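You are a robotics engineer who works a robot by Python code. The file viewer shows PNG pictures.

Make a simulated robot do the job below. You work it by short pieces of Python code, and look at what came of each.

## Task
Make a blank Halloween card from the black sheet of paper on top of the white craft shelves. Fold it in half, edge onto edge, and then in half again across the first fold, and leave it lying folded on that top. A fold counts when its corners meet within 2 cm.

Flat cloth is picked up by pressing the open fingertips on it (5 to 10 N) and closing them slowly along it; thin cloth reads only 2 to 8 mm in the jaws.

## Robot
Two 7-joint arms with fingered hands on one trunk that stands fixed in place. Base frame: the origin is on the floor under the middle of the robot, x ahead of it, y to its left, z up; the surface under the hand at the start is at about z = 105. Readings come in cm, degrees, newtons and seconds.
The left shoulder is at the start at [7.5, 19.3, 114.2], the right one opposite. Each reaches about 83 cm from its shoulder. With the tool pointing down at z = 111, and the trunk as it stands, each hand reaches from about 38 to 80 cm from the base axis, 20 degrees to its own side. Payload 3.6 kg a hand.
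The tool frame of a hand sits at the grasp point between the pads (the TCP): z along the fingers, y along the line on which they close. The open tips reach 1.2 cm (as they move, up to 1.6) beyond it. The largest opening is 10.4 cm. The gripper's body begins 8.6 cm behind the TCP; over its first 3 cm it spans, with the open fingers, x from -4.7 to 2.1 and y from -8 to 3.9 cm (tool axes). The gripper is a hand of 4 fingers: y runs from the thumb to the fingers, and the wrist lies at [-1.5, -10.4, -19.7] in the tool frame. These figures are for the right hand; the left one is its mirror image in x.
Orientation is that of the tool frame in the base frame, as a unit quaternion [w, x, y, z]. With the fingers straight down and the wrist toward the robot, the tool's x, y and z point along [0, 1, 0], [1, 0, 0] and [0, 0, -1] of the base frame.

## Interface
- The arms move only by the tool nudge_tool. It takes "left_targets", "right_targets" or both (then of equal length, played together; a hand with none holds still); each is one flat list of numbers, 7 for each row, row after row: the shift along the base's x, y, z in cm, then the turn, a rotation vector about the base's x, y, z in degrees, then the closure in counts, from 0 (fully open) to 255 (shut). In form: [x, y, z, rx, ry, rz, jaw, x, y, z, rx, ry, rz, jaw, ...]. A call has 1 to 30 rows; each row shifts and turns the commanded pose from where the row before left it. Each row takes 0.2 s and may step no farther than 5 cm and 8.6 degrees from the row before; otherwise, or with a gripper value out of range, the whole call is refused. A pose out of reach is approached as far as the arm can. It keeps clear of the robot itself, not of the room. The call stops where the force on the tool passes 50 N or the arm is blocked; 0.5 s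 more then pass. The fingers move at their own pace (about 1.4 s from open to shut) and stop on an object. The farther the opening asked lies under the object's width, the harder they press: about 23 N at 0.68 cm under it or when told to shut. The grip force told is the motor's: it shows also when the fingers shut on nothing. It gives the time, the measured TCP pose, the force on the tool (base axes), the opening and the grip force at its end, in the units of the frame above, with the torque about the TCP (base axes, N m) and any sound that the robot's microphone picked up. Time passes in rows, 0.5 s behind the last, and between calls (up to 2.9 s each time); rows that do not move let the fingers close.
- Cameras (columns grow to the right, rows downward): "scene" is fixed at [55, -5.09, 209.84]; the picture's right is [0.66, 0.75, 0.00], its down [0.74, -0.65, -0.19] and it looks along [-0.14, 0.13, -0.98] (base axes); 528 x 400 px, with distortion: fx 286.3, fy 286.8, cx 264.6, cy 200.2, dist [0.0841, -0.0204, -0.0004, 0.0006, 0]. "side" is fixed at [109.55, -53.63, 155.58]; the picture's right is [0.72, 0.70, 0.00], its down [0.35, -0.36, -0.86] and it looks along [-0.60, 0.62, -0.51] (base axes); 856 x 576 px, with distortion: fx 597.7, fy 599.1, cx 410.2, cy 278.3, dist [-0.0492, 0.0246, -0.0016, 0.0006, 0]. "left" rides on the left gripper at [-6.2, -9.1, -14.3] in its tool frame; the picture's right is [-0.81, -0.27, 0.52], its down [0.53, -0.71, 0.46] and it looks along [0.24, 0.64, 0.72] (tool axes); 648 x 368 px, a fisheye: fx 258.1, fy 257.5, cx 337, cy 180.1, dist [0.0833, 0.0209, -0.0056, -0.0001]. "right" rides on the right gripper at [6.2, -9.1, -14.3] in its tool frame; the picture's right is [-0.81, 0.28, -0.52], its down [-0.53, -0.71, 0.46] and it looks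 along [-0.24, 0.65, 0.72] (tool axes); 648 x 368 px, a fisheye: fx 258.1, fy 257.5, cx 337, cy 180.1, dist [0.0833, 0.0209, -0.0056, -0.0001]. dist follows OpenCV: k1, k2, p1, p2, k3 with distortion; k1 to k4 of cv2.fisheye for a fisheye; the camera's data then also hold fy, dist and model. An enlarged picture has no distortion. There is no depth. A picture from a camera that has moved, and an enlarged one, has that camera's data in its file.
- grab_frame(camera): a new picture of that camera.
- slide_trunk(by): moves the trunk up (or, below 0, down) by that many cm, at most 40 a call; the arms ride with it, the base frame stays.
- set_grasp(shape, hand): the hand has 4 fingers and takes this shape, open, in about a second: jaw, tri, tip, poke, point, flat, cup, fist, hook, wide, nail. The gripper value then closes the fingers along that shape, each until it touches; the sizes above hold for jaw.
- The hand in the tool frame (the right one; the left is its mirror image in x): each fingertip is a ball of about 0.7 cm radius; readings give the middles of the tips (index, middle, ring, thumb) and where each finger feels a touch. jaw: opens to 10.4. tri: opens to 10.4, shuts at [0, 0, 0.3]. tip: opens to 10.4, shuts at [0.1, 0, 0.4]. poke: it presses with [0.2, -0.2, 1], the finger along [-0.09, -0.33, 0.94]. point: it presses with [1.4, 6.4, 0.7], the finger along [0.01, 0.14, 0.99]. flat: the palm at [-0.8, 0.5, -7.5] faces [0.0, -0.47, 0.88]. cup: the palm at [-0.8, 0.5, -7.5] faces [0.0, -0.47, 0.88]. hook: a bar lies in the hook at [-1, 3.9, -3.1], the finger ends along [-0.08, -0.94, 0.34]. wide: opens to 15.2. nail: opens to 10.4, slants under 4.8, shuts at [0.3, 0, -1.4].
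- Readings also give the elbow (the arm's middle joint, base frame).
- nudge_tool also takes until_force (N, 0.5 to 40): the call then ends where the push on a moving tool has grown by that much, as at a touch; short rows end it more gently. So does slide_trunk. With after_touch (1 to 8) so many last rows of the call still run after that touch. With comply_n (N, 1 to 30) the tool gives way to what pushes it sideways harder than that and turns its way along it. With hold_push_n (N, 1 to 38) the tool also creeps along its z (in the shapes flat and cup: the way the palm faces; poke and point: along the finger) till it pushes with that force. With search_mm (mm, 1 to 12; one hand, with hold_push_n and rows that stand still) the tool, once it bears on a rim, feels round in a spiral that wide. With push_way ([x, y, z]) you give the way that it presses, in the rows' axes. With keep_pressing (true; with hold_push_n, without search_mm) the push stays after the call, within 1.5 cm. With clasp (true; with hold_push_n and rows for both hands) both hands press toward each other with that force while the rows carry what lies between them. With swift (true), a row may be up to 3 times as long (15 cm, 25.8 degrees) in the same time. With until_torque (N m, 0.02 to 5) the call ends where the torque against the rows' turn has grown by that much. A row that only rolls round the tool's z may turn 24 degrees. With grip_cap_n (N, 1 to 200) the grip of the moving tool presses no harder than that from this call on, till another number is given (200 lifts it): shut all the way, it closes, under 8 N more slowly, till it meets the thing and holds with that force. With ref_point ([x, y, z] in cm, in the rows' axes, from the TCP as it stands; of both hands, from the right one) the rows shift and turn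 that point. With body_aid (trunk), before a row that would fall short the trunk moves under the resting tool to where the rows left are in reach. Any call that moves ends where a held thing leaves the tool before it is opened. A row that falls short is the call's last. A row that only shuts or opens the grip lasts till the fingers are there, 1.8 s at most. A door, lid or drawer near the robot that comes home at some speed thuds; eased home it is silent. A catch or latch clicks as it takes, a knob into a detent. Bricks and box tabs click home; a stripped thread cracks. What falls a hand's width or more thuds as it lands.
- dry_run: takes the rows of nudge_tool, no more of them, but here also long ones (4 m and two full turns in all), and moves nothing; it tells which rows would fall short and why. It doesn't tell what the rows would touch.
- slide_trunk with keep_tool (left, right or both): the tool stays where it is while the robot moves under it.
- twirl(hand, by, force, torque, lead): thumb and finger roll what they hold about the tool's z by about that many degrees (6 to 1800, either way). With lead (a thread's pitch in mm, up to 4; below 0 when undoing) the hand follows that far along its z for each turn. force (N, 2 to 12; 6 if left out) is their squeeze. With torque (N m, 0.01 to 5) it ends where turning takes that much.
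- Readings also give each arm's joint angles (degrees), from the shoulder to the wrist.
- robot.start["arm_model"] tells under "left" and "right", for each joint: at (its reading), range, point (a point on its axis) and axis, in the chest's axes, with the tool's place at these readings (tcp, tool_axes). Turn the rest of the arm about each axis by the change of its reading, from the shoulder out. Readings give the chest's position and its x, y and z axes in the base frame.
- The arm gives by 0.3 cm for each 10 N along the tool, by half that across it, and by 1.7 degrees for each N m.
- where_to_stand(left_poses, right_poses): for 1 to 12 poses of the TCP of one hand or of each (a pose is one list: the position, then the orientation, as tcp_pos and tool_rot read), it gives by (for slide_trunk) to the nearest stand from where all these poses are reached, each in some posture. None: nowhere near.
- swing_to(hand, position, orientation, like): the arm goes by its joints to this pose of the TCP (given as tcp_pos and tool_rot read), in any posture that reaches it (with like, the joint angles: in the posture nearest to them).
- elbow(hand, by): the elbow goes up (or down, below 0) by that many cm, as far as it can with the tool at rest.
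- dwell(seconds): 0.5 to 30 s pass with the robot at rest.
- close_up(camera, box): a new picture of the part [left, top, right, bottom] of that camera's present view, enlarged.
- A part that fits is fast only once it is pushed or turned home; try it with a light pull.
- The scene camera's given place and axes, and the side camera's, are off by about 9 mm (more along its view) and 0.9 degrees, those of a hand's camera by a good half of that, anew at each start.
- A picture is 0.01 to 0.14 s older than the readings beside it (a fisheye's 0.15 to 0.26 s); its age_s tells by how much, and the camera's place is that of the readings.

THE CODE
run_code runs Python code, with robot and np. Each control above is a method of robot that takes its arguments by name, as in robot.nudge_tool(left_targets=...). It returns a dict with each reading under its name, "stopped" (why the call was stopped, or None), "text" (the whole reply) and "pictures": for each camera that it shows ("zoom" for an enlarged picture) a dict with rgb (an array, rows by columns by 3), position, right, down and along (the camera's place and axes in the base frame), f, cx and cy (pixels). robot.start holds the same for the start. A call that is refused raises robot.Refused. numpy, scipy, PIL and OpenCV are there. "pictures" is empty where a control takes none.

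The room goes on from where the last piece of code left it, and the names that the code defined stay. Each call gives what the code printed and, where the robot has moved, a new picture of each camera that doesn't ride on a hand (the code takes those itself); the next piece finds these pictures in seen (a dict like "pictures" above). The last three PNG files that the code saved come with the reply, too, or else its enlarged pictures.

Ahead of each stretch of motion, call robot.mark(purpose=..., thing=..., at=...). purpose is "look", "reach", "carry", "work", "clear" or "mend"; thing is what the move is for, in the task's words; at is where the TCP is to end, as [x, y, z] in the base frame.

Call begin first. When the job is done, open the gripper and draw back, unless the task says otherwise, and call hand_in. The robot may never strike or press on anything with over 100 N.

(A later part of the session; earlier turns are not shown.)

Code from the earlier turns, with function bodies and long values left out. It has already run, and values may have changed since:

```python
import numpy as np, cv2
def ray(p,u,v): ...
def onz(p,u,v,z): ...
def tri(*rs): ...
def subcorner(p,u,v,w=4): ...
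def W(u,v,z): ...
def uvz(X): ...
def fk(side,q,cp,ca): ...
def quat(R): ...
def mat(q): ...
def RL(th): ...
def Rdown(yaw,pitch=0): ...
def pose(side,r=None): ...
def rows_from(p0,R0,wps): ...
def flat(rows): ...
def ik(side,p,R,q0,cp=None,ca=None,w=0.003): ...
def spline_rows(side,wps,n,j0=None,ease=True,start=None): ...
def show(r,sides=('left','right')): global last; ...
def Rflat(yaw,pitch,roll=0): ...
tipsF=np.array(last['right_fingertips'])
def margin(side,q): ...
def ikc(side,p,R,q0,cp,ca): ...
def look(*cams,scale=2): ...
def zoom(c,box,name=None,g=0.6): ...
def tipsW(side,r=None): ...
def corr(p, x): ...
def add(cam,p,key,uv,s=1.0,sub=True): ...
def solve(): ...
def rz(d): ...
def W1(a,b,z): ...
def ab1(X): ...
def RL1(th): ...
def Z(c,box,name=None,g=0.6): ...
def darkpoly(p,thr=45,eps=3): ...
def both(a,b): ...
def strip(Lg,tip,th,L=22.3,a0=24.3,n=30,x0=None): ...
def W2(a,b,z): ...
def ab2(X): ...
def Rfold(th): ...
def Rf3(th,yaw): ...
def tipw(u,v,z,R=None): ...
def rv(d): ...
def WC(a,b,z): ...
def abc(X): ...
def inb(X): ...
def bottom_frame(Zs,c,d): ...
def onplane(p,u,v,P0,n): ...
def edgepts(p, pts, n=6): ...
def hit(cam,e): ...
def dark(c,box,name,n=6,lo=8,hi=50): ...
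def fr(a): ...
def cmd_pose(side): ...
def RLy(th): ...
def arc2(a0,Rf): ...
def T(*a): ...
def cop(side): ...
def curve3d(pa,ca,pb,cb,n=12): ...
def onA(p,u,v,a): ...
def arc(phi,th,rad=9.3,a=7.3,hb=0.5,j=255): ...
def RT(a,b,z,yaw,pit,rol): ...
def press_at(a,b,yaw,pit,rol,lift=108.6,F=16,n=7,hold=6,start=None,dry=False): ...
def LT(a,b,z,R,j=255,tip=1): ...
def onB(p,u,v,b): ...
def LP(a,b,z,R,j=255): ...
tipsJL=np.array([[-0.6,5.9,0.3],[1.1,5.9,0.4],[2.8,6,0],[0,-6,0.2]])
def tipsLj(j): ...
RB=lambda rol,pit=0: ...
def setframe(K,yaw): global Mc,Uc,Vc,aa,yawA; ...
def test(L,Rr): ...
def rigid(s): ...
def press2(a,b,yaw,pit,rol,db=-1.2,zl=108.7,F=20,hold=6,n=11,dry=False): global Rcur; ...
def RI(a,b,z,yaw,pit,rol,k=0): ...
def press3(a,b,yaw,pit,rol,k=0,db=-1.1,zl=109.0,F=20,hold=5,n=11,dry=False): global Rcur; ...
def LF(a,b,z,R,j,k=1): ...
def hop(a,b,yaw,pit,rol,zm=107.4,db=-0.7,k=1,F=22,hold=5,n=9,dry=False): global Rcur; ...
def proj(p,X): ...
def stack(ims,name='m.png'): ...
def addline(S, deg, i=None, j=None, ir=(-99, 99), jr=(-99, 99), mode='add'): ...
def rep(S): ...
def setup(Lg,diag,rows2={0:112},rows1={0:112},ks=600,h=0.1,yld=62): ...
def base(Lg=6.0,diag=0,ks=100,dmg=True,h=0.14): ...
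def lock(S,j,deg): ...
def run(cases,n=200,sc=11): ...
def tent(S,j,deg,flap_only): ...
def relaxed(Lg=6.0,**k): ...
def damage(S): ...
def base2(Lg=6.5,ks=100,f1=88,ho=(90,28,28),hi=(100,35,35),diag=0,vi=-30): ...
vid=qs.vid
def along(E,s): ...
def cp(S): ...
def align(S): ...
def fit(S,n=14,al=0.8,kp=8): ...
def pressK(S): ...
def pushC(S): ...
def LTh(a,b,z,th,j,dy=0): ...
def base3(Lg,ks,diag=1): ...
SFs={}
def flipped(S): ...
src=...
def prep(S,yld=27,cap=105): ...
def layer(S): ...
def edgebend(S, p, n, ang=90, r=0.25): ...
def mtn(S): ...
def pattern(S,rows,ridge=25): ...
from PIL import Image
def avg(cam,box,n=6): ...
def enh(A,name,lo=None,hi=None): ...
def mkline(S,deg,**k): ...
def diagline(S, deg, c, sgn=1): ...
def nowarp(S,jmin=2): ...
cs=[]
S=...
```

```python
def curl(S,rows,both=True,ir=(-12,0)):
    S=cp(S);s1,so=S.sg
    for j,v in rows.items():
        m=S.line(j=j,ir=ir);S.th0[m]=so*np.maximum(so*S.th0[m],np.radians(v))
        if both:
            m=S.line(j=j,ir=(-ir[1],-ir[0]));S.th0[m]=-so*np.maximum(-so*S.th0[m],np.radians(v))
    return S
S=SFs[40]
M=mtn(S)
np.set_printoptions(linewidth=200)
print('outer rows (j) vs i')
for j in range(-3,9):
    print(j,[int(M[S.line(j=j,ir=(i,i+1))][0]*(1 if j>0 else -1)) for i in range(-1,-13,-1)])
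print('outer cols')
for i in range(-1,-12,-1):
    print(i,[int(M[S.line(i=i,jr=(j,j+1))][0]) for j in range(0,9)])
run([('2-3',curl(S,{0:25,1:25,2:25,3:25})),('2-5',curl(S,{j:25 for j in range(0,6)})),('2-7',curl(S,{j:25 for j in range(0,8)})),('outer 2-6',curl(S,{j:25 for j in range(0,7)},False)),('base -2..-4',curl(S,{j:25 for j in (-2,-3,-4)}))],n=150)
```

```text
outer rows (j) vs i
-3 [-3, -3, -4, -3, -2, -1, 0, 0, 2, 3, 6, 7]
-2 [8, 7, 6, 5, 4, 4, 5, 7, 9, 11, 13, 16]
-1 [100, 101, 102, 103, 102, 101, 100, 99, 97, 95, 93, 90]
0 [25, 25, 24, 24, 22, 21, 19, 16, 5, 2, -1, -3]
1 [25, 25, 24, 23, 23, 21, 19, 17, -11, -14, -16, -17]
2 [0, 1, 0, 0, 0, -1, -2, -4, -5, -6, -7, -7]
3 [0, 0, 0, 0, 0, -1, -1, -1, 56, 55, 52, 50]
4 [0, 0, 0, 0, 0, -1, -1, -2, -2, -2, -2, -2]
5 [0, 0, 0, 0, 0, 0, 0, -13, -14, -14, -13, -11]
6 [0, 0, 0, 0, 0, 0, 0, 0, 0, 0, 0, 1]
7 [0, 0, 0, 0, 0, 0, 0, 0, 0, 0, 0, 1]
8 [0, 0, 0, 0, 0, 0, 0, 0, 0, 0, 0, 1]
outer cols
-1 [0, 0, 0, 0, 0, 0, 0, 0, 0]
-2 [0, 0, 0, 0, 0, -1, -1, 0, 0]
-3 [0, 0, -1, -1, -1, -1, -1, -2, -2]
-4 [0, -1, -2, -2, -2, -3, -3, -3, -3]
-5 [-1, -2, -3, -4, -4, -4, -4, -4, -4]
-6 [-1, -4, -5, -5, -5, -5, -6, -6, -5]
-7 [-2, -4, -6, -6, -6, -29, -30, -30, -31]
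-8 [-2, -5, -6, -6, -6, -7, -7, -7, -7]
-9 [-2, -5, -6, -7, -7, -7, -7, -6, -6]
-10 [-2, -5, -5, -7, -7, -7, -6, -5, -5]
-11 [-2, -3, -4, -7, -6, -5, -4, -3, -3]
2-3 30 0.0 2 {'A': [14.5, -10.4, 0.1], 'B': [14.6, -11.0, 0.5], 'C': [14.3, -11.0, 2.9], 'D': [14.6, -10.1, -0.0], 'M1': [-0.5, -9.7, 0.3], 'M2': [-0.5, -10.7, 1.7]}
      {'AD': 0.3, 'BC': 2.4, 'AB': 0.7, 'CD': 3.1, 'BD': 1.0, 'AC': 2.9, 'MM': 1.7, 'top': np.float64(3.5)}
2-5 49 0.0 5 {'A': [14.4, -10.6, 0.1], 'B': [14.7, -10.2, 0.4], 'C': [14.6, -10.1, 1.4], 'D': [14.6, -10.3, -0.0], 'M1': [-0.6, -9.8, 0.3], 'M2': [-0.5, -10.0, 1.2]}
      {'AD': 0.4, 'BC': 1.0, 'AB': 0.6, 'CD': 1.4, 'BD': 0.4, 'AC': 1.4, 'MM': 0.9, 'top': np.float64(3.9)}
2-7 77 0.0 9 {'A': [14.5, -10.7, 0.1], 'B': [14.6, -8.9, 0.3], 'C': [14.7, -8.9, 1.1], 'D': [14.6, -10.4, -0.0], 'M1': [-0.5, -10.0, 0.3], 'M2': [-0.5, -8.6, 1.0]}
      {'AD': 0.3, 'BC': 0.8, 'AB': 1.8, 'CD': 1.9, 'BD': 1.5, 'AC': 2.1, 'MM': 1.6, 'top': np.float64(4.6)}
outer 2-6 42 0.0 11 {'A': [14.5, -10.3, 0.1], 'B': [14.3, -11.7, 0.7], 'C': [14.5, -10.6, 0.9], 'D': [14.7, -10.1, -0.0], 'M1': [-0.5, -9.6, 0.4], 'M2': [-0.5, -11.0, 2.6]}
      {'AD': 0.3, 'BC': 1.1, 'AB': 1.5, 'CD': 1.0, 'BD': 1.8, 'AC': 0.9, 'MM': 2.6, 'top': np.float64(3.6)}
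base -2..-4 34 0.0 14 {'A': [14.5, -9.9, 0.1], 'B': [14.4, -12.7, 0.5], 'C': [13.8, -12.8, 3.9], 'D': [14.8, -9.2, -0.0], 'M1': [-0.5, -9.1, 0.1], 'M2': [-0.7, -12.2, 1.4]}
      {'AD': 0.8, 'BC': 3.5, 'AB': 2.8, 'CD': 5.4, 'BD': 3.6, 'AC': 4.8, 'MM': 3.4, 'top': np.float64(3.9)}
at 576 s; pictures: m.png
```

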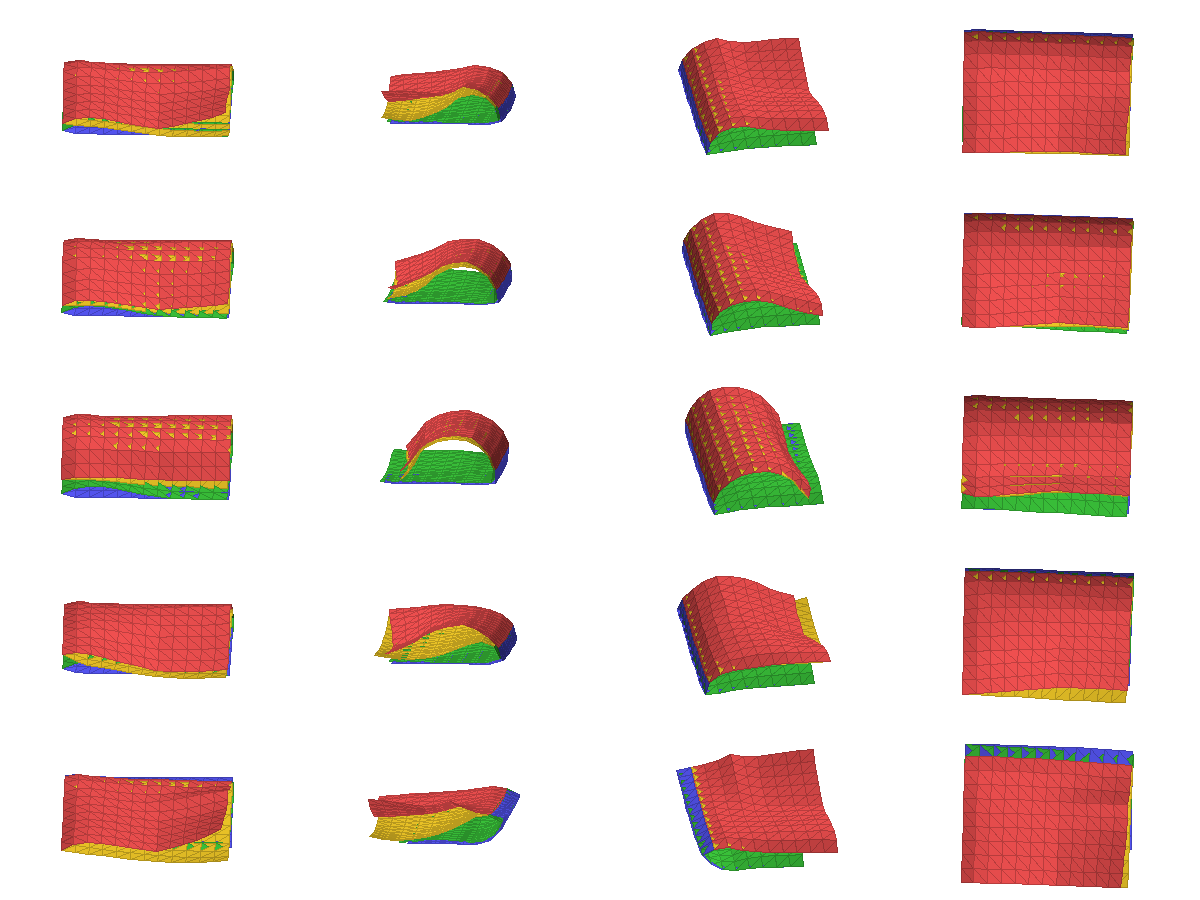

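```python
S=SFs[40]
run([('out r3 100 -12..-4',curl(S,{3:100},False,(-12,-4))),
('out r4 80 -12..-4',curl(S,{4:80},False,(-12,-4))),
('out r2-5 30 -12..-5',curl(S,{2:30,3:30,4:30,5:30},False,(-12,-5))),
('out r0-5 30 -12..-7',curl(S,{0:30,1:30,2:30,3:30,4:30,5:30},False,(-12,-7))),
('both r4 70',curl(S,{4:70})),
('both r3 100',curl(S,{3:100})),
('both r2 100',curl(S,{2:100})),
],n=120)
```

```text
out r3 100 -12..-4 20 0.0 1 {'A': [14.4, -10.4, 0.1], 'B': [14.2, -11.9, 0.9], 'C': [14.6, -10.3, 4.7], 'D': [14.6, -10.1, -0.0], 'M1': [-0.5, -9.5, 0.4], 'M2': [-0.2, -11.0, 3.6]}
      {'AD': 0.4, 'BC': 4.1, 'AB': 1.7, 'CD': 4.7, 'BD': 2.1, 'AC': 4.6, 'MM': 3.5, 'top': np.float64(4.8)}
out r4 80 -12..-4 23 0.0 2 {'A': [14.4, -10.4, 0.1], 'B': [14.3, -12.0, 0.9], 'C': [14.7, -10.3, 4.4], 'D': [14.6, -10.1, -0.0], 'M1': [-0.5, -9.5, 0.4], 'M2': [-0.3, -11.1, 3.5]}
      {'AD': 0.4, 'BC': 3.9, 'AB': 1.8, 'CD': 4.4, 'BD': 2.1, 'AC': 4.3, 'MM': 3.5, 'top': np.float64(5.3)}
out r2-5 30 -12..-5 27 0.0 4 {'A': [14.4, -10.4, 0.1], 'B': [14.3, -11.9, 0.9], 'C': [14.7, -10.7, 3.4], 'D': [14.6, -10.1, -0.0], 'M1': [-0.5, -9.5, 0.4], 'M2': [-0.4, -11.1, 3.2]}
      {'AD': 0.4, 'BC': 2.8, 'AB': 1.7, 'CD': 3.5, 'BD': 2.0, 'AC': 3.3, 'MM': 3.2, 'top': np.float64(4.5)}
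out r0-5 30 -12..-7 37 0.0 6 {'A': [14.5, -10.3, 0.1], 'B': [14.5, -11.7, 0.8], 'C': [14.6, -11.2, 2.1], 'D': [14.6, -10.1, -0.0], 'M1': [-0.5, -9.5, 0.4], 'M2': [-0.4, -11.2, 2.4]}
      {'AD': 0.2, 'BC': 1.4, 'AB': 1.6, 'CD': 2.4, 'BD': 1.8, 'AC': 2.2, 'MM': 2.6, 'top': np.float64(3.4)}
both r4 70 40 0.0 8 {'A': [14.3, -10.7, 0.1], 'B': [14.5, -10.7, 0.4], 'C': [14.6, -10.4, 2.8], 'D': [14.7, -10.1, -0.0], 'M1': [-0.5, -9.7, 0.3], 'M2': [-0.5, -10.4, 1.6]}
      {'AD': 0.7, 'BC': 2.4, 'AB': 0.4, 'CD': 2.8, 'BD': 0.7, 'AC': 2.7, 'MM': 1.5, 'top': np.float64(4.7)}
both r3 100 119 0.04 14 {'A': [14.3, -11.0, 0.1], 'B': [14.5, -9.4, 0.4], 'C': [14.5, -9.4, 4.3], 'D': [14.7, -10.3, -0.0], 'M1': [-0.5, -10.0, 0.3], 'M2': [-0.4, -9.3, 2.0]}
      {'AD': 0.8, 'BC': 3.9, 'AB': 1.6, 'CD': 4.4, 'BD': 1.0, 'AC': 4.5, 'MM': 1.8, 'top': np.float64(5.0)}
both r2 100 41 0.0 17 {'A': [14.2, -11.1, 0.1], 'B': [14.6, -9.4, 0.5], 'C': [14.5, -9.4, 3.2], 'D': [14.7, -10.4, -0.0], 'M1': [-0.5, -10.0, 0.3], 'M2': [-0.4, -9.2, 1.7]}
      {'AD': 0.9, 'BC': 2.7, 'AB': 1.8, 'CD': 3.4, 'BD': 1.1, 'AC': 3.5, 'MM': 1.6, 'top': np.float64(4.1)}
at 576 s; pictures: m.png
```

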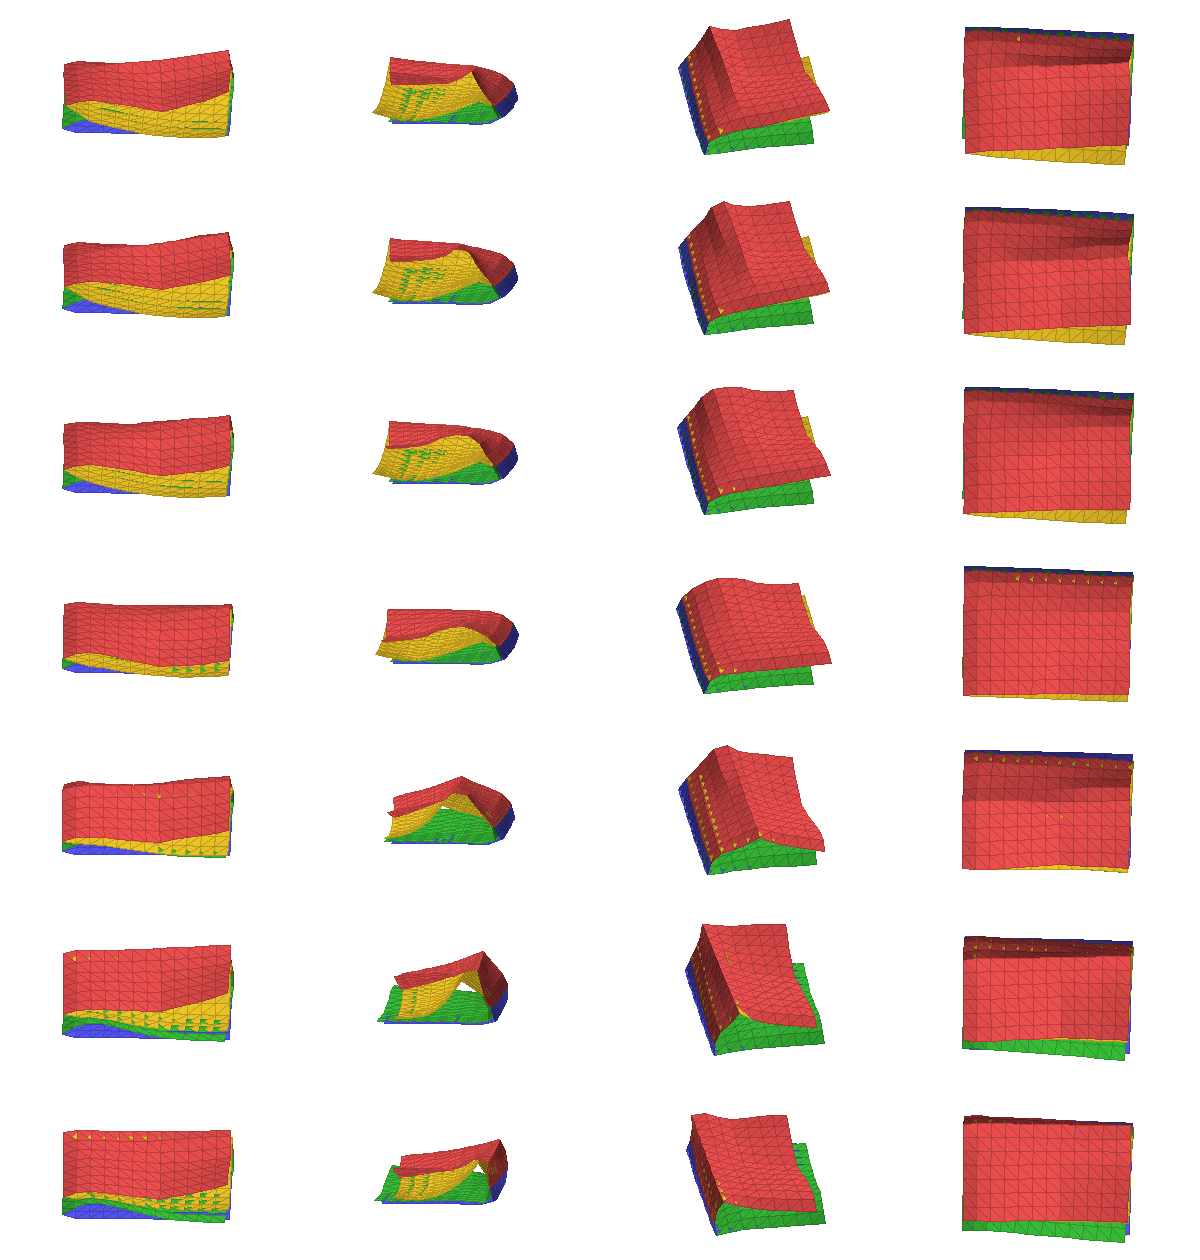

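```python
S=SFs[40]
def setr(S,rows,both=False,ir=(-12,0)):
    S=cp(S);s1,so=S.sg
    for j,v in rows.items():
        m=S.line(j=j,ir=ir);S.th0[m]=so*np.radians(v)
        if both: m=S.line(j=j,ir=(-ir[1],-ir[0]));S.th0[m]=-so*np.radians(v)
    return S
run([('out r0-1 25 -12..-7',curl(S,{0:25,1:25},False,(-12,-7))),
('out r0-2 25 -12..-7',curl(S,{0:25,1:25,2:25},False,(-12,-7))),
('out r1 70 -12..-8',curl(S,{1:70},False,(-12,-8))),
('out r1 100 -12..-8',curl(S,{1:100},False,(-12,-8))),
('out r0-2 45 -12..-9',curl(S,{0:45,1:45,2:45},False,(-12,-9))),
('out r0 100,r-1 40 -12..-8',setr(S,{0:100,-1:40,1:10},False,(-12,-8))),
('both r1 70',curl(S,{1:70})),
],n=120)
```

```text
out r0-1 25 -12..-7 19 0.0 1 {'A': [14.5, -10.2, 0.1], 'B': [14.5, -11.8, 0.8], 'C': [14.2, -11.2, 4.8], 'D': [14.7, -10.0, -0.0], 'M1': [-0.5, -9.5, 0.4], 'M2': [-0.5, -11.3, 2.5]}
      {'AD': 0.3, 'BC': 4.1, 'AB': 1.7, 'CD': 5.0, 'BD': 2.0, 'AC': 4.8, 'MM': 2.8, 'top': np.float64(4.8)}
out r0-2 25 -12..-7 23 0.0 2 {'A': [14.5, -10.3, 0.1], 'B': [14.5, -11.7, 0.8], 'C': [14.3, -11.2, 4.1], 'D': [14.6, -10.0, -0.0], 'M1': [-0.5, -9.5, 0.4], 'M2': [-0.4, -11.2, 2.5]}
      {'AD': 0.3, 'BC': 3.3, 'AB': 1.6, 'CD': 4.3, 'BD': 1.9, 'AC': 4.1, 'MM': 2.7, 'top': np.float64(4.1)}
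out r1 70 -12..-8 20 0.0 4 {'A': [14.5, -10.3, 0.1], 'B': [14.5, -11.8, 0.8], 'C': [14.4, -11.0, 4.5], 'D': [14.6, -10.0, -0.0], 'M1': [-0.5, -9.5, 0.4], 'M2': [-0.4, -11.2, 2.6]}
      {'AD': 0.3, 'BC': 3.8, 'AB': 1.7, 'CD': 4.6, 'BD': 2.0, 'AC': 4.5, 'MM': 2.8, 'top': np.float64(4.5)}
out r1 100 -12..-8 24 0.0 5 {'A': [14.5, -10.3, 0.1], 'B': [14.6, -11.7, 0.8], 'C': [14.6, -10.9, 3.9], 'D': [14.6, -10.1, -0.0], 'M1': [-0.5, -9.5, 0.4], 'M2': [-0.3, -11.2, 2.6]}
      {'AD': 0.2, 'BC': 3.2, 'AB': 1.6, 'CD': 4.0, 'BD': 1.8, 'AC': 3.8, 'MM': 2.8, 'top': np.float64(3.9)}
out r0-2 45 -12..-9 26 0.0 7 {'A': [14.5, -10.3, 0.1], 'B': [14.5, -11.7, 0.8], 'C': [14.5, -11.2, 3.7], 'D': [14.6, -10.0, -0.0], 'M1': [-0.5, -9.5, 0.4], 'M2': [-0.4, -11.3, 2.4]}
      {'AD': 0.3, 'BC': 2.9, 'AB': 1.6, 'CD': 3.9, 'BD': 1.9, 'AC': 3.7, 'MM': 2.7, 'top': np.float64(3.7)}
out r0 100,r-1 40 -12..-8 18 0.0 8 {'A': [14.5, -10.3, 0.1], 'B': [14.6, -11.7, 0.8], 'C': [14.7, -10.7, 4.6], 'D': [14.5, -10.2, -0.0], 'M1': [-0.6, -9.4, 0.5], 'M2': [-0.2, -11.2, 2.9]}
      {'AD': 0.1, 'BC': 3.9, 'AB': 1.6, 'CD': 4.6, 'BD': 1.7, 'AC': 4.5, 'MM': 3.0, 'top': np.float64(4.6)}
both r1 70 20 0.0 9 {'A': [14.5, -10.5, 0.1], 'B': [14.6, -11.0, 0.9], 'C': [14.2, -10.7, 4.1], 'D': [14.7, -10.2, -0.0], 'M1': [-0.5, -9.7, 0.4], 'M2': [-0.5, -10.6, 2.1]}
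      {'AD': 0.4, 'BC': 3.2, 'AB': 0.9, 'CD': 4.2, 'BD': 1.2, 'AC': 4.0, 'MM': 1.9, 'top': np.float64(4.1)}
at 576 s; pictures: m.png
```

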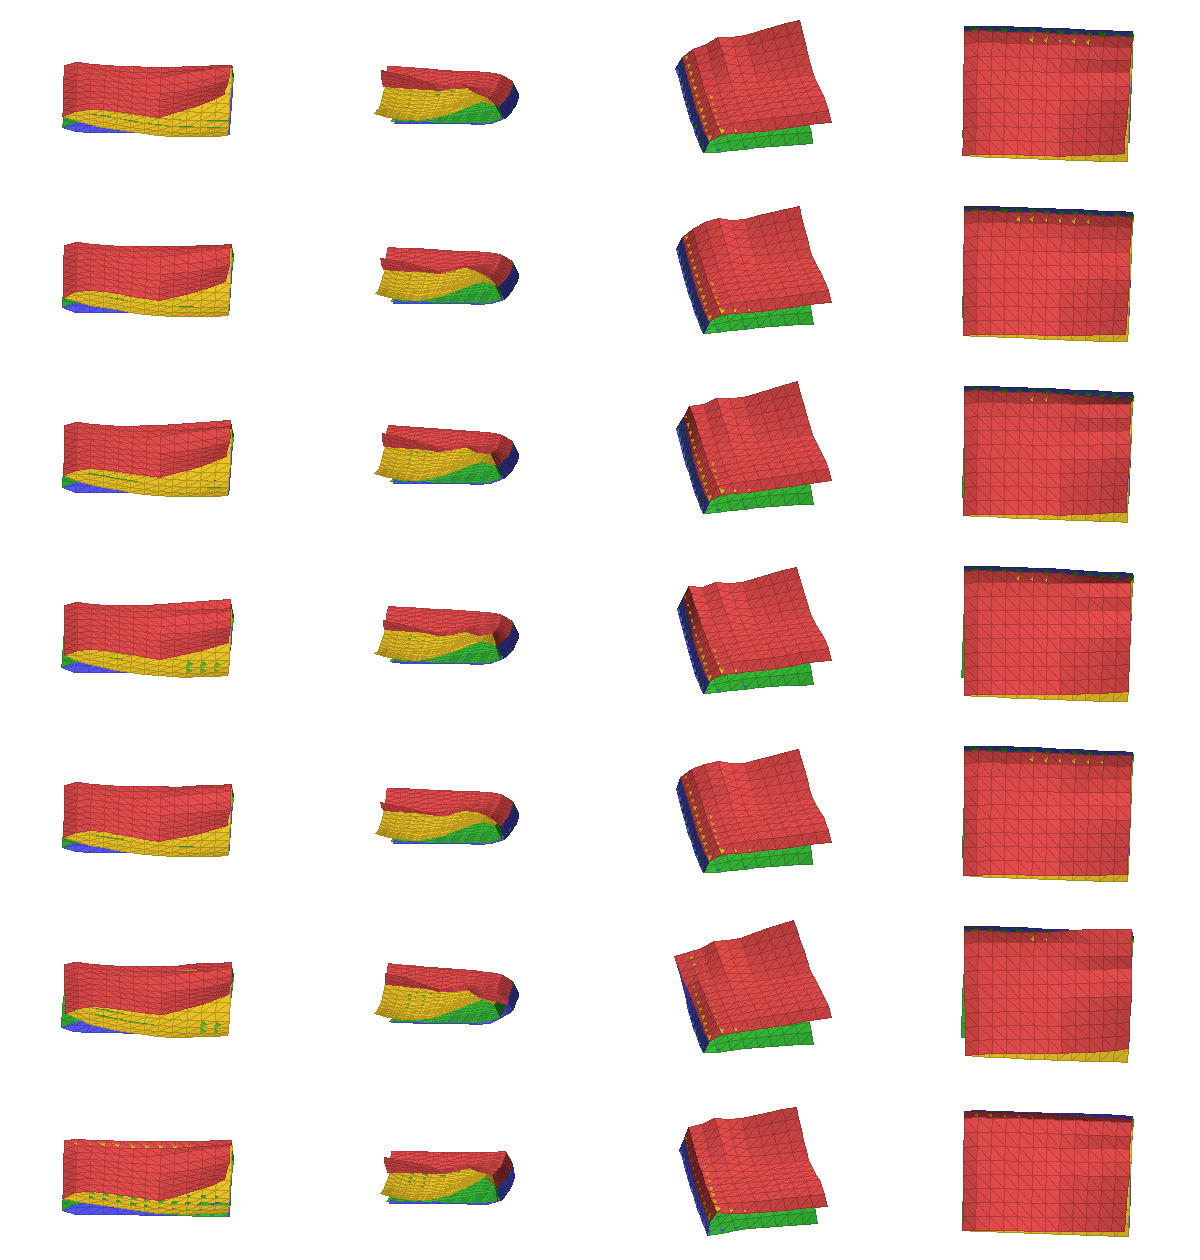

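```python
S=SFs[40]
run([('both r7 50',setr(S,{7:50},True)),
('both r6 45',setr(S,{6:45},True)),
('both r6,7 30',setr(S,{6:30,7:30},True)),
('both r5,6,7 25',setr(S,{5:25,6:25,7:25},True)),
('both r5 50',setr(S,{5:50},True)),
('both r4,5,6 25',setr(S,{4:25,5:25,6:25},True)),
('both r4-7 20 + base',setr(S,{4:20,5:20,6:20,7:20,-6:-20,-7:-20,-8:-20},True)),
],n=120)
```

```text
both r7 50 44 0.0 2 {'A': [14.5, -10.3, 0.1], 'B': [14.3, -11.9, 0.0], 'C': [14.5, -11.3, 3.3], 'D': [14.7, -9.9, -0.0], 'M1': [-0.4, -9.6, 0.4], 'M2': [-0.8, -11.1, 1.3]}
      {'AD': 0.5, 'BC': 3.4, 'AB': 1.6, 'CD': 3.6, 'BD': 2.0, 'AC': 3.4, 'MM': 1.8, 'top': np.float64(4.4)}
both r6 45 33 0.0 4 {'A': [14.5, -10.3, 0.1], 'B': [14.2, -12.0, 0.1], 'C': [14.5, -11.3, 3.9], 'D': [14.7, -9.9, -0.0], 'M1': [-0.4, -9.6, 0.4], 'M2': [-0.7, -11.2, 2.1]}
      {'AD': 0.5, 'BC': 3.9, 'AB': 1.7, 'CD': 4.1, 'BD': 2.2, 'AC': 3.9, 'MM': 2.4, 'top': np.float64(4.6)}
both r6,7 30 57 0.0 6 {'A': [14.5, -10.3, 0.1], 'B': [14.3, -11.9, 0.1], 'C': [14.5, -11.3, 2.5], 'D': [14.7, -9.8, -0.0], 'M1': [-0.4, -9.6, 0.4], 'M2': [-0.8, -11.1, 1.0]}
      {'AD': 0.5, 'BC': 2.5, 'AB': 1.6, 'CD': 2.9, 'BD': 2.1, 'AC': 2.6, 'MM': 1.7, 'top': np.float64(4.0)}
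both r5,6,7 25 48 0.0 8 {'A': [14.4, -10.4, 0.1], 'B': [14.4, -11.6, 0.1], 'C': [14.6, -10.9, 1.5], 'D': [14.7, -9.9, -0.0], 'M1': [-0.4, -9.6, 0.3], 'M2': [-0.7, -10.7, 0.5]}
      {'AD': 0.6, 'BC': 1.6, 'AB': 1.2, 'CD': 1.8, 'BD': 1.7, 'AC': 1.5, 'MM': 1.2, 'top': np.float64(3.9)}
both r5 50 119 0.01 14 {'A': [14.5, -10.4, 0.1], 'B': [14.3, -11.8, 0.1], 'C': [14.5, -11.1, 3.1], 'D': [14.7, -9.9, -0.0], 'M1': [-0.5, -9.6, 0.3], 'M2': [-0.7, -11.2, 2.1]}
      {'AD': 0.5, 'BC': 3.1, 'AB': 1.4, 'CD': 3.3, 'BD': 1.9, 'AC': 3.1, 'MM': 2.4, 'top': np.float64(4.5)}
both r4,5,6 25 53 0.0 16 {'A': [14.4, -10.6, 0.1], 'B': [14.4, -11.1, 0.1], 'C': [14.6, -10.7, 1.6], 'D': [14.7, -10.0, -0.0], 'M1': [-0.5, -9.6, 0.3], 'M2': [-0.7, -10.7, 1.0]}
      {'AD': 0.7, 'BC': 1.6, 'AB': 0.5, 'CD': 1.7, 'BD': 1.1, 'AC': 1.5, 'MM': 1.3, 'top': np.float64(4.1)}
both r4-7 20 + base 63 0.0 19 {'A': [14.4, -10.2, -0.0], 'B': [14.5, -11.3, 0.3], 'C': [14.7, -10.7, 1.4], 'D': [14.7, -9.8, 0.0], 'M1': [-0.6, -9.5, 0.2], 'M2': [-0.6, -10.6, 0.2]}
      {'AD': 0.5, 'BC': 1.3, 'AB': 1.1, 'CD': 1.7, 'BD': 1.5, 'AC': 1.5, 'MM': 1.1, 'top': np.float64(4.0)}
at 576 s; pictures: m.png
```

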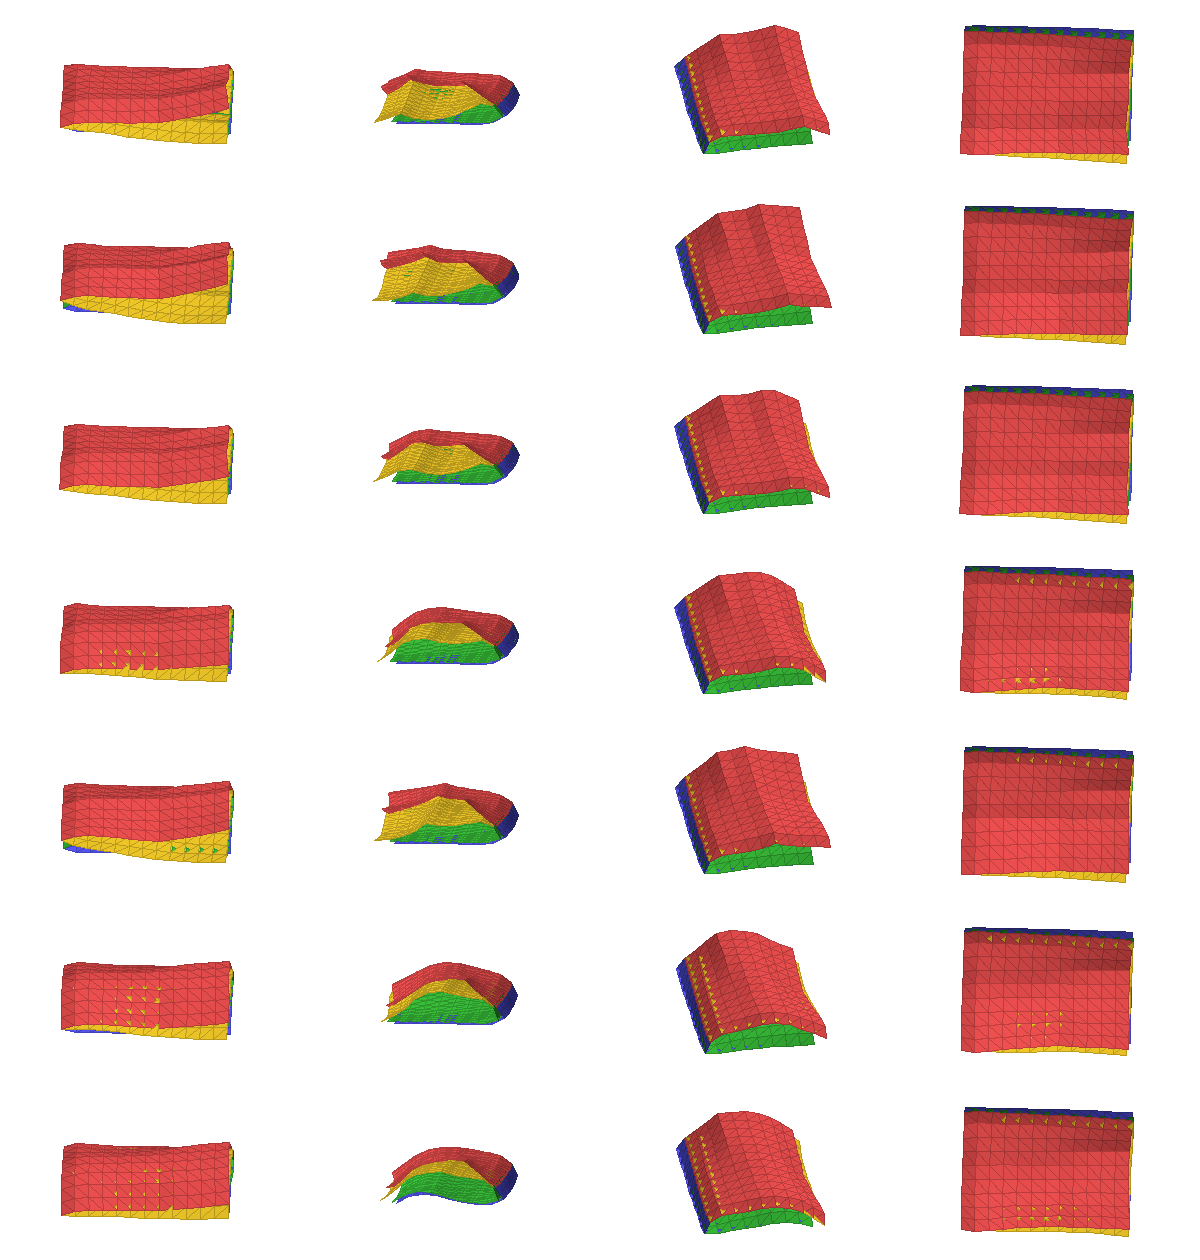

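```python
import types,time
old="m=X[:,2]<0.02;g[m,2]+=s.kc*np.minimum(X[m,2],0);D[m,2]+=s.kc*np.where(X[m,2]<0,1,.01);D[m,:2]+=3"
assert old in src
src2=src.replace(old,"m=(X[:,2]<0.02)&(X[:,1]>ye)&(X[:,2]>-0.4);g[m,2]+=s.kc*np.minimum(X[m,2],0);D[m,2]+=s.kc*np.where(X[m,2]<0,1,.01);D[m,:2]+=3")
old2="            J=sp.vstack(Js).tocsr()"
new2='''            ye=getattr(s,'ye',-99)
            if ye>-50:
                Eb=s.E[(s.I[s.E[:,0]]<=0)&(s.I[s.E[:,1]]<=0)&(s.J[s.E[:,0]]!=s.J[s.E[:,1]])&(s.J[s.E].max(1)<-1)|((s.I[s.E[:,0]]<=0)&(s.I[s.E[:,1]]<=0)&(s.J[s.E[:,0]]!=s.J[s.E[:,1]])&(s.J[s.E].min(1)>5))|((s.I[s.E[:,0]]>=0)&(s.I[s.E[:,1]]>=0)&(s.J[s.E[:,0]]!=s.J[s.E[:,1]])&(s.J[s.E].min(1)>5))]
                r0=0.3;c2=np.array([ye,-r0]);P0=X[Eb[:,0],1:]-c2;P1=X[Eb[:,1],1:]-c2;dd=P1-P0
                t=np.clip(-(P0*dd).sum(1)/(dd*dd).sum(1),0,1);Q=P0+dd*t[:,None];dq=np.sqrt((Q*Q).sum(1));mk=dq<r0+0.02
                if mk.any():
                    nn=np.c_[0*dq[mk],Q[mk]/dq[mk,None]];tt=t[mk,None];pen=dq[mk]-r0
                    Js.append(jac(Eb[mk],np.c_[nn*(1-tt),nn*tt]*np.sqrt(s.kc)*np.where(pen<0,1,.15)[:,None]));rs.append(np.minimum(pen,0)*np.sqrt(s.kc))
            J=sp.vstack(Js).tocsr()'''
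assert old2 in src2
src2=src2.replace(old2,new2)
q2=types.ModuleType('q2');exec(src2,q2.__dict__)
def cp2(S):
    P=q2.Sheet.__new__(q2.Sheet);P.__dict__.update({k:(v.copy() if isinstance(v,(np.ndarray,dict,list)) else v) for k,v in S.__dict__.items()});return P
def hold(S,xs,j):
    P=cp2(prep(S));P.kp=P.kc*0.3
    vs=[vid(-i,j) for i in xs];z0=P.X[vs,2].copy();base=[vid(-i,-j-2) for i in xs]
    for f in np.linspace(0.1,1,10):
        P.pins={v:(np.nan,np.nan,z+(0.42-z)*f) for v,z in zip(vs,z0)};P.it(5,mx=0.2)
    P.pins={v:tuple(P.X[v]) for v in vs+base};return P
t=time.time()
P=hold(SFs[40],(5,6,7,8),2)
print(rep(P),time.time()-t)
print('row y', [round(P.X[vid(-6,j),1],2) for j in range(-1,10)])
stack([P.draw(sc=11,sz=(300,180))])
PH=P
```

```text
({'A': [14.6, -10.1, 0.1], 'B': [14.4, -12.4, 0.8], 'C': [13.7, -12.0, 3.4], 'D': [14.7, -9.8, -0.0], 'M1': [-0.5, -9.4, 0.3], 'M2': [-0.6, -11.7, 1.9], 'K': [-0.1, -0.3, 2.1], 'Ho': [14.8, -0.9, 1.7], 'Hi': [14.9, -1.2, 1.6]}, {'AD': 0.3, 'BC': 2.7, 'AB': 2.4, 'CD': 4.2, 'BD': 2.7, 'AC': 3.9, 'MM': 2.8, 'top': np.float64(3.4)}) 2.2554070949554443
row y [np.float64(0.56), np.float64(-0.48), np.float64(-1.77), np.float64(-2.97), np.float64(-4.25), np.float64(-5.52), np.float64(-6.8), np.float64(-8.08), np.float64(-9.35), np.float64(-10.62), np.float64(-11.9)]
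at 576 s; pictures: m.png
```

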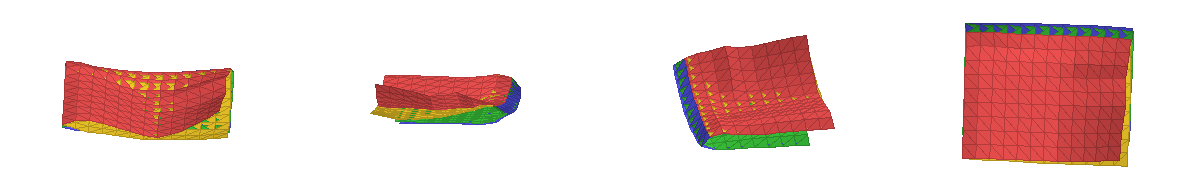

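```python
def draw_over(P0,xs,dy,dz,y0=-5.5,y1=-10.0,R=0.85,n1=14,n2=16,it=5):
    P=cp2(P0);P.ye=y0;ims=[]
    for z in np.linspace(3.5,-dz,n1*2):
        P.balls=[(np.array([x,y0-dy,z]),R) for x in xs];P.it(it-2,mx=0.25)
    P.it(8,mx=0.25);ims.append(P.draw(sc=11,sz=(300,180)))
    for y in np.linspace(y0,y1,n2*2)[1:]:
        P.ye=y;P.balls=[(np.array([x,y-dy,-dz]),R) for x in xs];P.it(it-2,mx=0.25)
    ims.append(P.draw(sc=11,sz=(300,180)))
    P.balls=[];P.it(10,mx=0.25);P.pins={};P.ye=-99;P.X[:,2]-=min(0,P.X[:,2].min())
    P.it(100,plastic=False,mx=0.3);ims.append(P.draw(sc=11,sz=(300,180)))
    return P,ims
def sets(S):
    M=mtn(S)
    for j in range(2,9): print('  row',j,[int(M[S.line(j=j,ir=(i,i+1))][0]) for i in range(-1,-13,-1)],' base',[int(M[S.line(j=-j,ir=(i,i+1))][0]) for i in range(-1,-13,-3)])
t=time.time()
P1,ims=draw_over(PH,(7.5,9.3,11.1),1.8,1.5);print(rep(P1),time.time()-t);sets(P1)
P2,ims2=draw_over(PH,np.arange(1,15,1.0),1.8,1.5);print(rep(P2),time.time()-t);sets(P2)
stack(ims+ims2)
```

```text
({'A': [14.6, -10.2, 0.1], 'B': [14.3, -12.2, 0.2], 'C': [14.4, -11.3, 4.8], 'D': [14.7, -9.9, -0.0], 'M1': [-0.4, -9.6, 0.3], 'M2': [-0.5, -11.5, 2.5], 'K': [-0.3, -0.1, 1.6], 'Ho': [14.9, -0.7, 1.6], 'Hi': [15.0, -1.0, 1.6]}, {'AD': 0.3, 'BC': 4.7, 'AB': 2.0, 'CD': 5.0, 'BD': 2.3, 'AC': 4.8, 'MM': 2.9, 'top': np.float64(4.8)}) 13.48695421218872
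  row 2 [0, 1, 0, 0, 0, -1, -2, -4, -5, -6, -7, -7]  base [-8, -5, -5, -11]
  row 3 [0, 0, 0, 0, 0, -1, -1, -1, 47, 55, 52, 50]  base [3, 3, 0, -3]
  row 4 [0, 0, 0, 0, 5, 18, 25, 24, 16, 0, -2, -2]  base [0, 0, 0, 0]
  row 5 [0, 0, 0, 0, 2, 12, 13, 10, 10, 1, -8, -11]  base [0, 0, 0, 0]
  row 6 [0, 0, 0, 0, 0, 8, 8, 8, 9, 3, 0, 1]  base [14, 19, 29, 29]
  row 7 [0, 0, 0, 0, 3, 13, 15, 15, 14, 6, 0, 1]  base [4, 0, 13, 14]
  row 8 [0, 0, 0, 0, 0, 0, 0, 0, 0, 0, 0, 1]  base [-2, 0, 6, 5]
({'A': [14.5, -10.2, 0.0], 'B': [14.2, -12.2, 0.2], 'C': [14.3, -11.6, 4.1], 'D': [14.6, -9.9, -0.0], 'M1': [-0.6, -9.4, 0.2], 'M2': [-0.6, -11.4, 2.0], 'K': [-0.2, -0.0, 1.6], 'Ho': [14.9, -0.8, 1.5], 'Hi': [15.0, -1.1, 1.5]}, {'AD': 0.3, 'BC': 3.9, 'AB': 2.0, 'CD': 4.4, 'BD': 2.3, 'AC': 4.3, 'MM': 2.7, 'top': np.float64(4.1)}) 31.90445327758789
  row 2 [0, 1, 0, 0, 0, -1, -2, -6, -5, -6, -7, -7]  base [-8, -5, -5, -11]
  row 3 [0, 0, 0, 0, 0, -1, -1, -1, 47, 54, 52, 50]  base [3, 3, 0, -3]
  row 4 [3, 0, 4, 9, 14, 19, 24, 23, 16, 4, -2, -2]  base [0, 0, 0, 0]
  row 5 [0, 0, 1, 3, 5, 9, 11, 8, 7, 4, 0, -3]  base [0, 0, 0, 0]
  row 6 [0, 0, 0, 0, 3, 4, 6, 7, 8, 5, 2, 1]  base [37, 36, 35, 33]
  row 7 [1, 0, 2, 5, 7, 8, 8, 7, 6, 4, 2, 1]  base [22, 23, 23, 19]
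  row 8 [0, 0, 0, 0, 0, 0, 0, 0, 0, 0, 0, 1]  base [15, 9, 8, 6]
at 576 s; pictures: m.png
```

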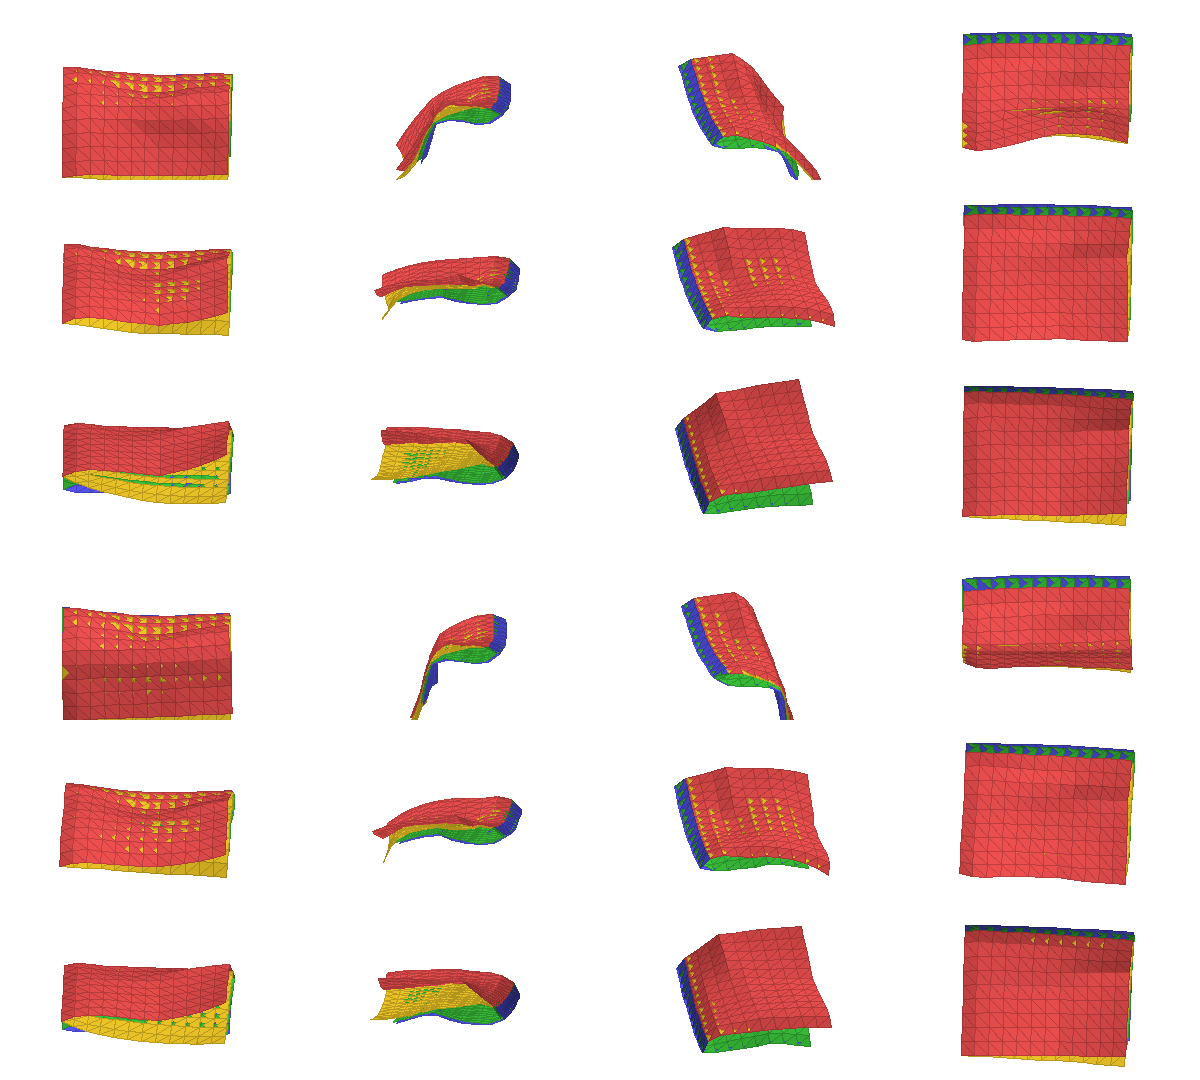

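```python
print(tipsF, tipsJL)
S5=cp(SFs[40]);addline(S5,14,i=-7,jr=(5,9));addline(S5,10,j=5,ir=(-12,-7));addline(S5,12,j=1,ir=(-12,-8))
run([('S5',S5)],n=100)
run([('both r3,4,5 25',setr(S5,{3:25,4:25,5:25},True)),
('both r3,4,5 25 ridge kept',curl(S5,{3:25,4:25,5:25},True)),
('both r4,5 25',curl(S5,{4:25,5:25},True)),
('both r4,5 40',curl(S5,{4:40,5:40},True)),
('both r5,6 40',curl(S5,{5:40,6:40},True)),
('out r6,7 45 -12..-6',curl(S5,{6:45,7:45},False,(-12,-6))),
('out r4,5,6 35 -12..-5',curl(S5,{4:35,5:35,6:35},False,(-12,-5))),
],n=120)
```

```text
[[ 1.14  9.35 -2.24]
 [-1.14 10.42 -1.78]
 [-3.18  9.44 -2.12]
 [ 4.82  5.11 -4.38]] [[-0.6  5.9  0.3]
 [ 1.1  5.9  0.4]
 [ 2.8  6.   0. ]
 [ 0.  -6.   0.2]]
S5 10 0.0 1 {'A': [14.5, -10.3, 0.1], 'B': [14.4, -11.9, 0.9], 'C': [14.2, -11.0, 5.8], 'D': [14.7, -10.0, -0.0], 'M1': [-0.5, -9.5, 0.4], 'M2': [-0.5, -11.2, 2.8]}
      {'AD': 0.4, 'BC': 5.0, 'AB': 1.8, 'CD': 5.9, 'BD': 2.1, 'AC': 5.8, 'MM': 2.9, 'top': np.float64(5.8)}
both r3,4,5 25 37 0.0 2 {'A': [14.4, -10.6, 0.1], 'B': [14.5, -10.9, 0.3], 'C': [14.5, -10.9, 2.5], 'D': [14.7, -10.0, -0.0], 'M1': [-0.5, -9.7, 0.3], 'M2': [-0.5, -10.7, 1.4]}
      {'AD': 0.7, 'BC': 2.2, 'AB': 0.4, 'CD': 2.7, 'BD': 1.0, 'AC': 2.4, 'MM': 1.5, 'top': np.float64(4.3)}
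both r3,4,5 25 ridge kept 43 0.0 4 {'A': [14.3, -10.7, 0.1], 'B': [14.6, -10.8, 0.3], 'C': [14.6, -10.6, 2.0], 'D': [14.7, -10.1, -0.0], 'M1': [-0.5, -9.7, 0.3], 'M2': [-0.5, -10.6, 1.3]}
      {'AD': 0.7, 'BC': 1.7, 'AB': 0.4, 'CD': 2.1, 'BD': 0.8, 'AC': 1.9, 'MM': 1.3, 'top': np.float64(4.2)}
both r4,5 25 37 0.0 6 {'A': [14.4, -10.4, 0.1], 'B': [14.4, -11.7, 0.2], 'C': [14.6, -11.0, 2.8], 'D': [14.7, -10.0, -0.0], 'M1': [-0.5, -9.6, 0.3], 'M2': [-0.6, -11.2, 2.1]}
      {'AD': 0.5, 'BC': 2.7, 'AB': 1.3, 'CD': 3.0, 'BD': 1.7, 'AC': 2.8, 'MM': 2.4, 'top': np.float64(4.2)}
both r4,5 40 49 0.0 9 {'A': [14.4, -10.6, 0.1], 'B': [14.5, -10.6, 0.4], 'C': [14.6, -10.2, 1.6], 'D': [14.7, -10.1, -0.0], 'M1': [-0.5, -9.7, 0.3], 'M2': [-0.6, -10.3, 1.2]}
      {'AD': 0.6, 'BC': 1.3, 'AB': 0.3, 'CD': 1.6, 'BD': 0.7, 'AC': 1.6, 'MM': 1.1, 'top': np.float64(4.5)}
both r5,6 40 119 0.01 13 {'A': [14.4, -10.5, 0.1], 'B': [14.4, -11.0, 0.1], 'C': [14.6, -10.4, 1.3], 'D': [14.7, -10.0, -0.0], 'M1': [-0.5, -9.6, 0.3], 'M2': [-0.7, -10.4, 0.7]}
      {'AD': 0.6, 'BC': 1.4, 'AB': 0.5, 'CD': 1.4, 'BD': 1.0, 'AC': 1.2, 'MM': 0.9, 'top': np.float64(4.1)}
out r6,7 45 -12..-6 17 0.0 14 {'A': [14.5, -10.3, 0.1], 'B': [14.3, -11.9, 0.9], 'C': [14.7, -10.6, 4.2], 'D': [14.7, -10.0, -0.0], 'M1': [-0.5, -9.5, 0.4], 'M2': [-0.5, -11.2, 2.9]}
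      {'AD': 0.4, 'BC': 3.6, 'AB': 1.8, 'CD': 4.2, 'BD': 2.1, 'AC': 4.1, 'MM': 3.0, 'top': np.float64(5.5)}
out r4,5,6 35 -12..-5 24 0.0 16 {'A': [14.4, -10.4, 0.1], 'B': [14.3, -11.9, 0.9], 'C': [14.8, -10.4, 3.3], 'D': [14.6, -10.1, -0.0], 'M1': [-0.5, -9.5, 0.4], 'M2': [-0.4, -11.1, 3.1]}
      {'AD': 0.4, 'BC': 2.9, 'AB': 1.7, 'CD': 3.3, 'BD': 2.0, 'AC': 3.2, 'MM': 3.1, 'top': np.float64(5.0)}
at 576 s; pictures: m.png
```

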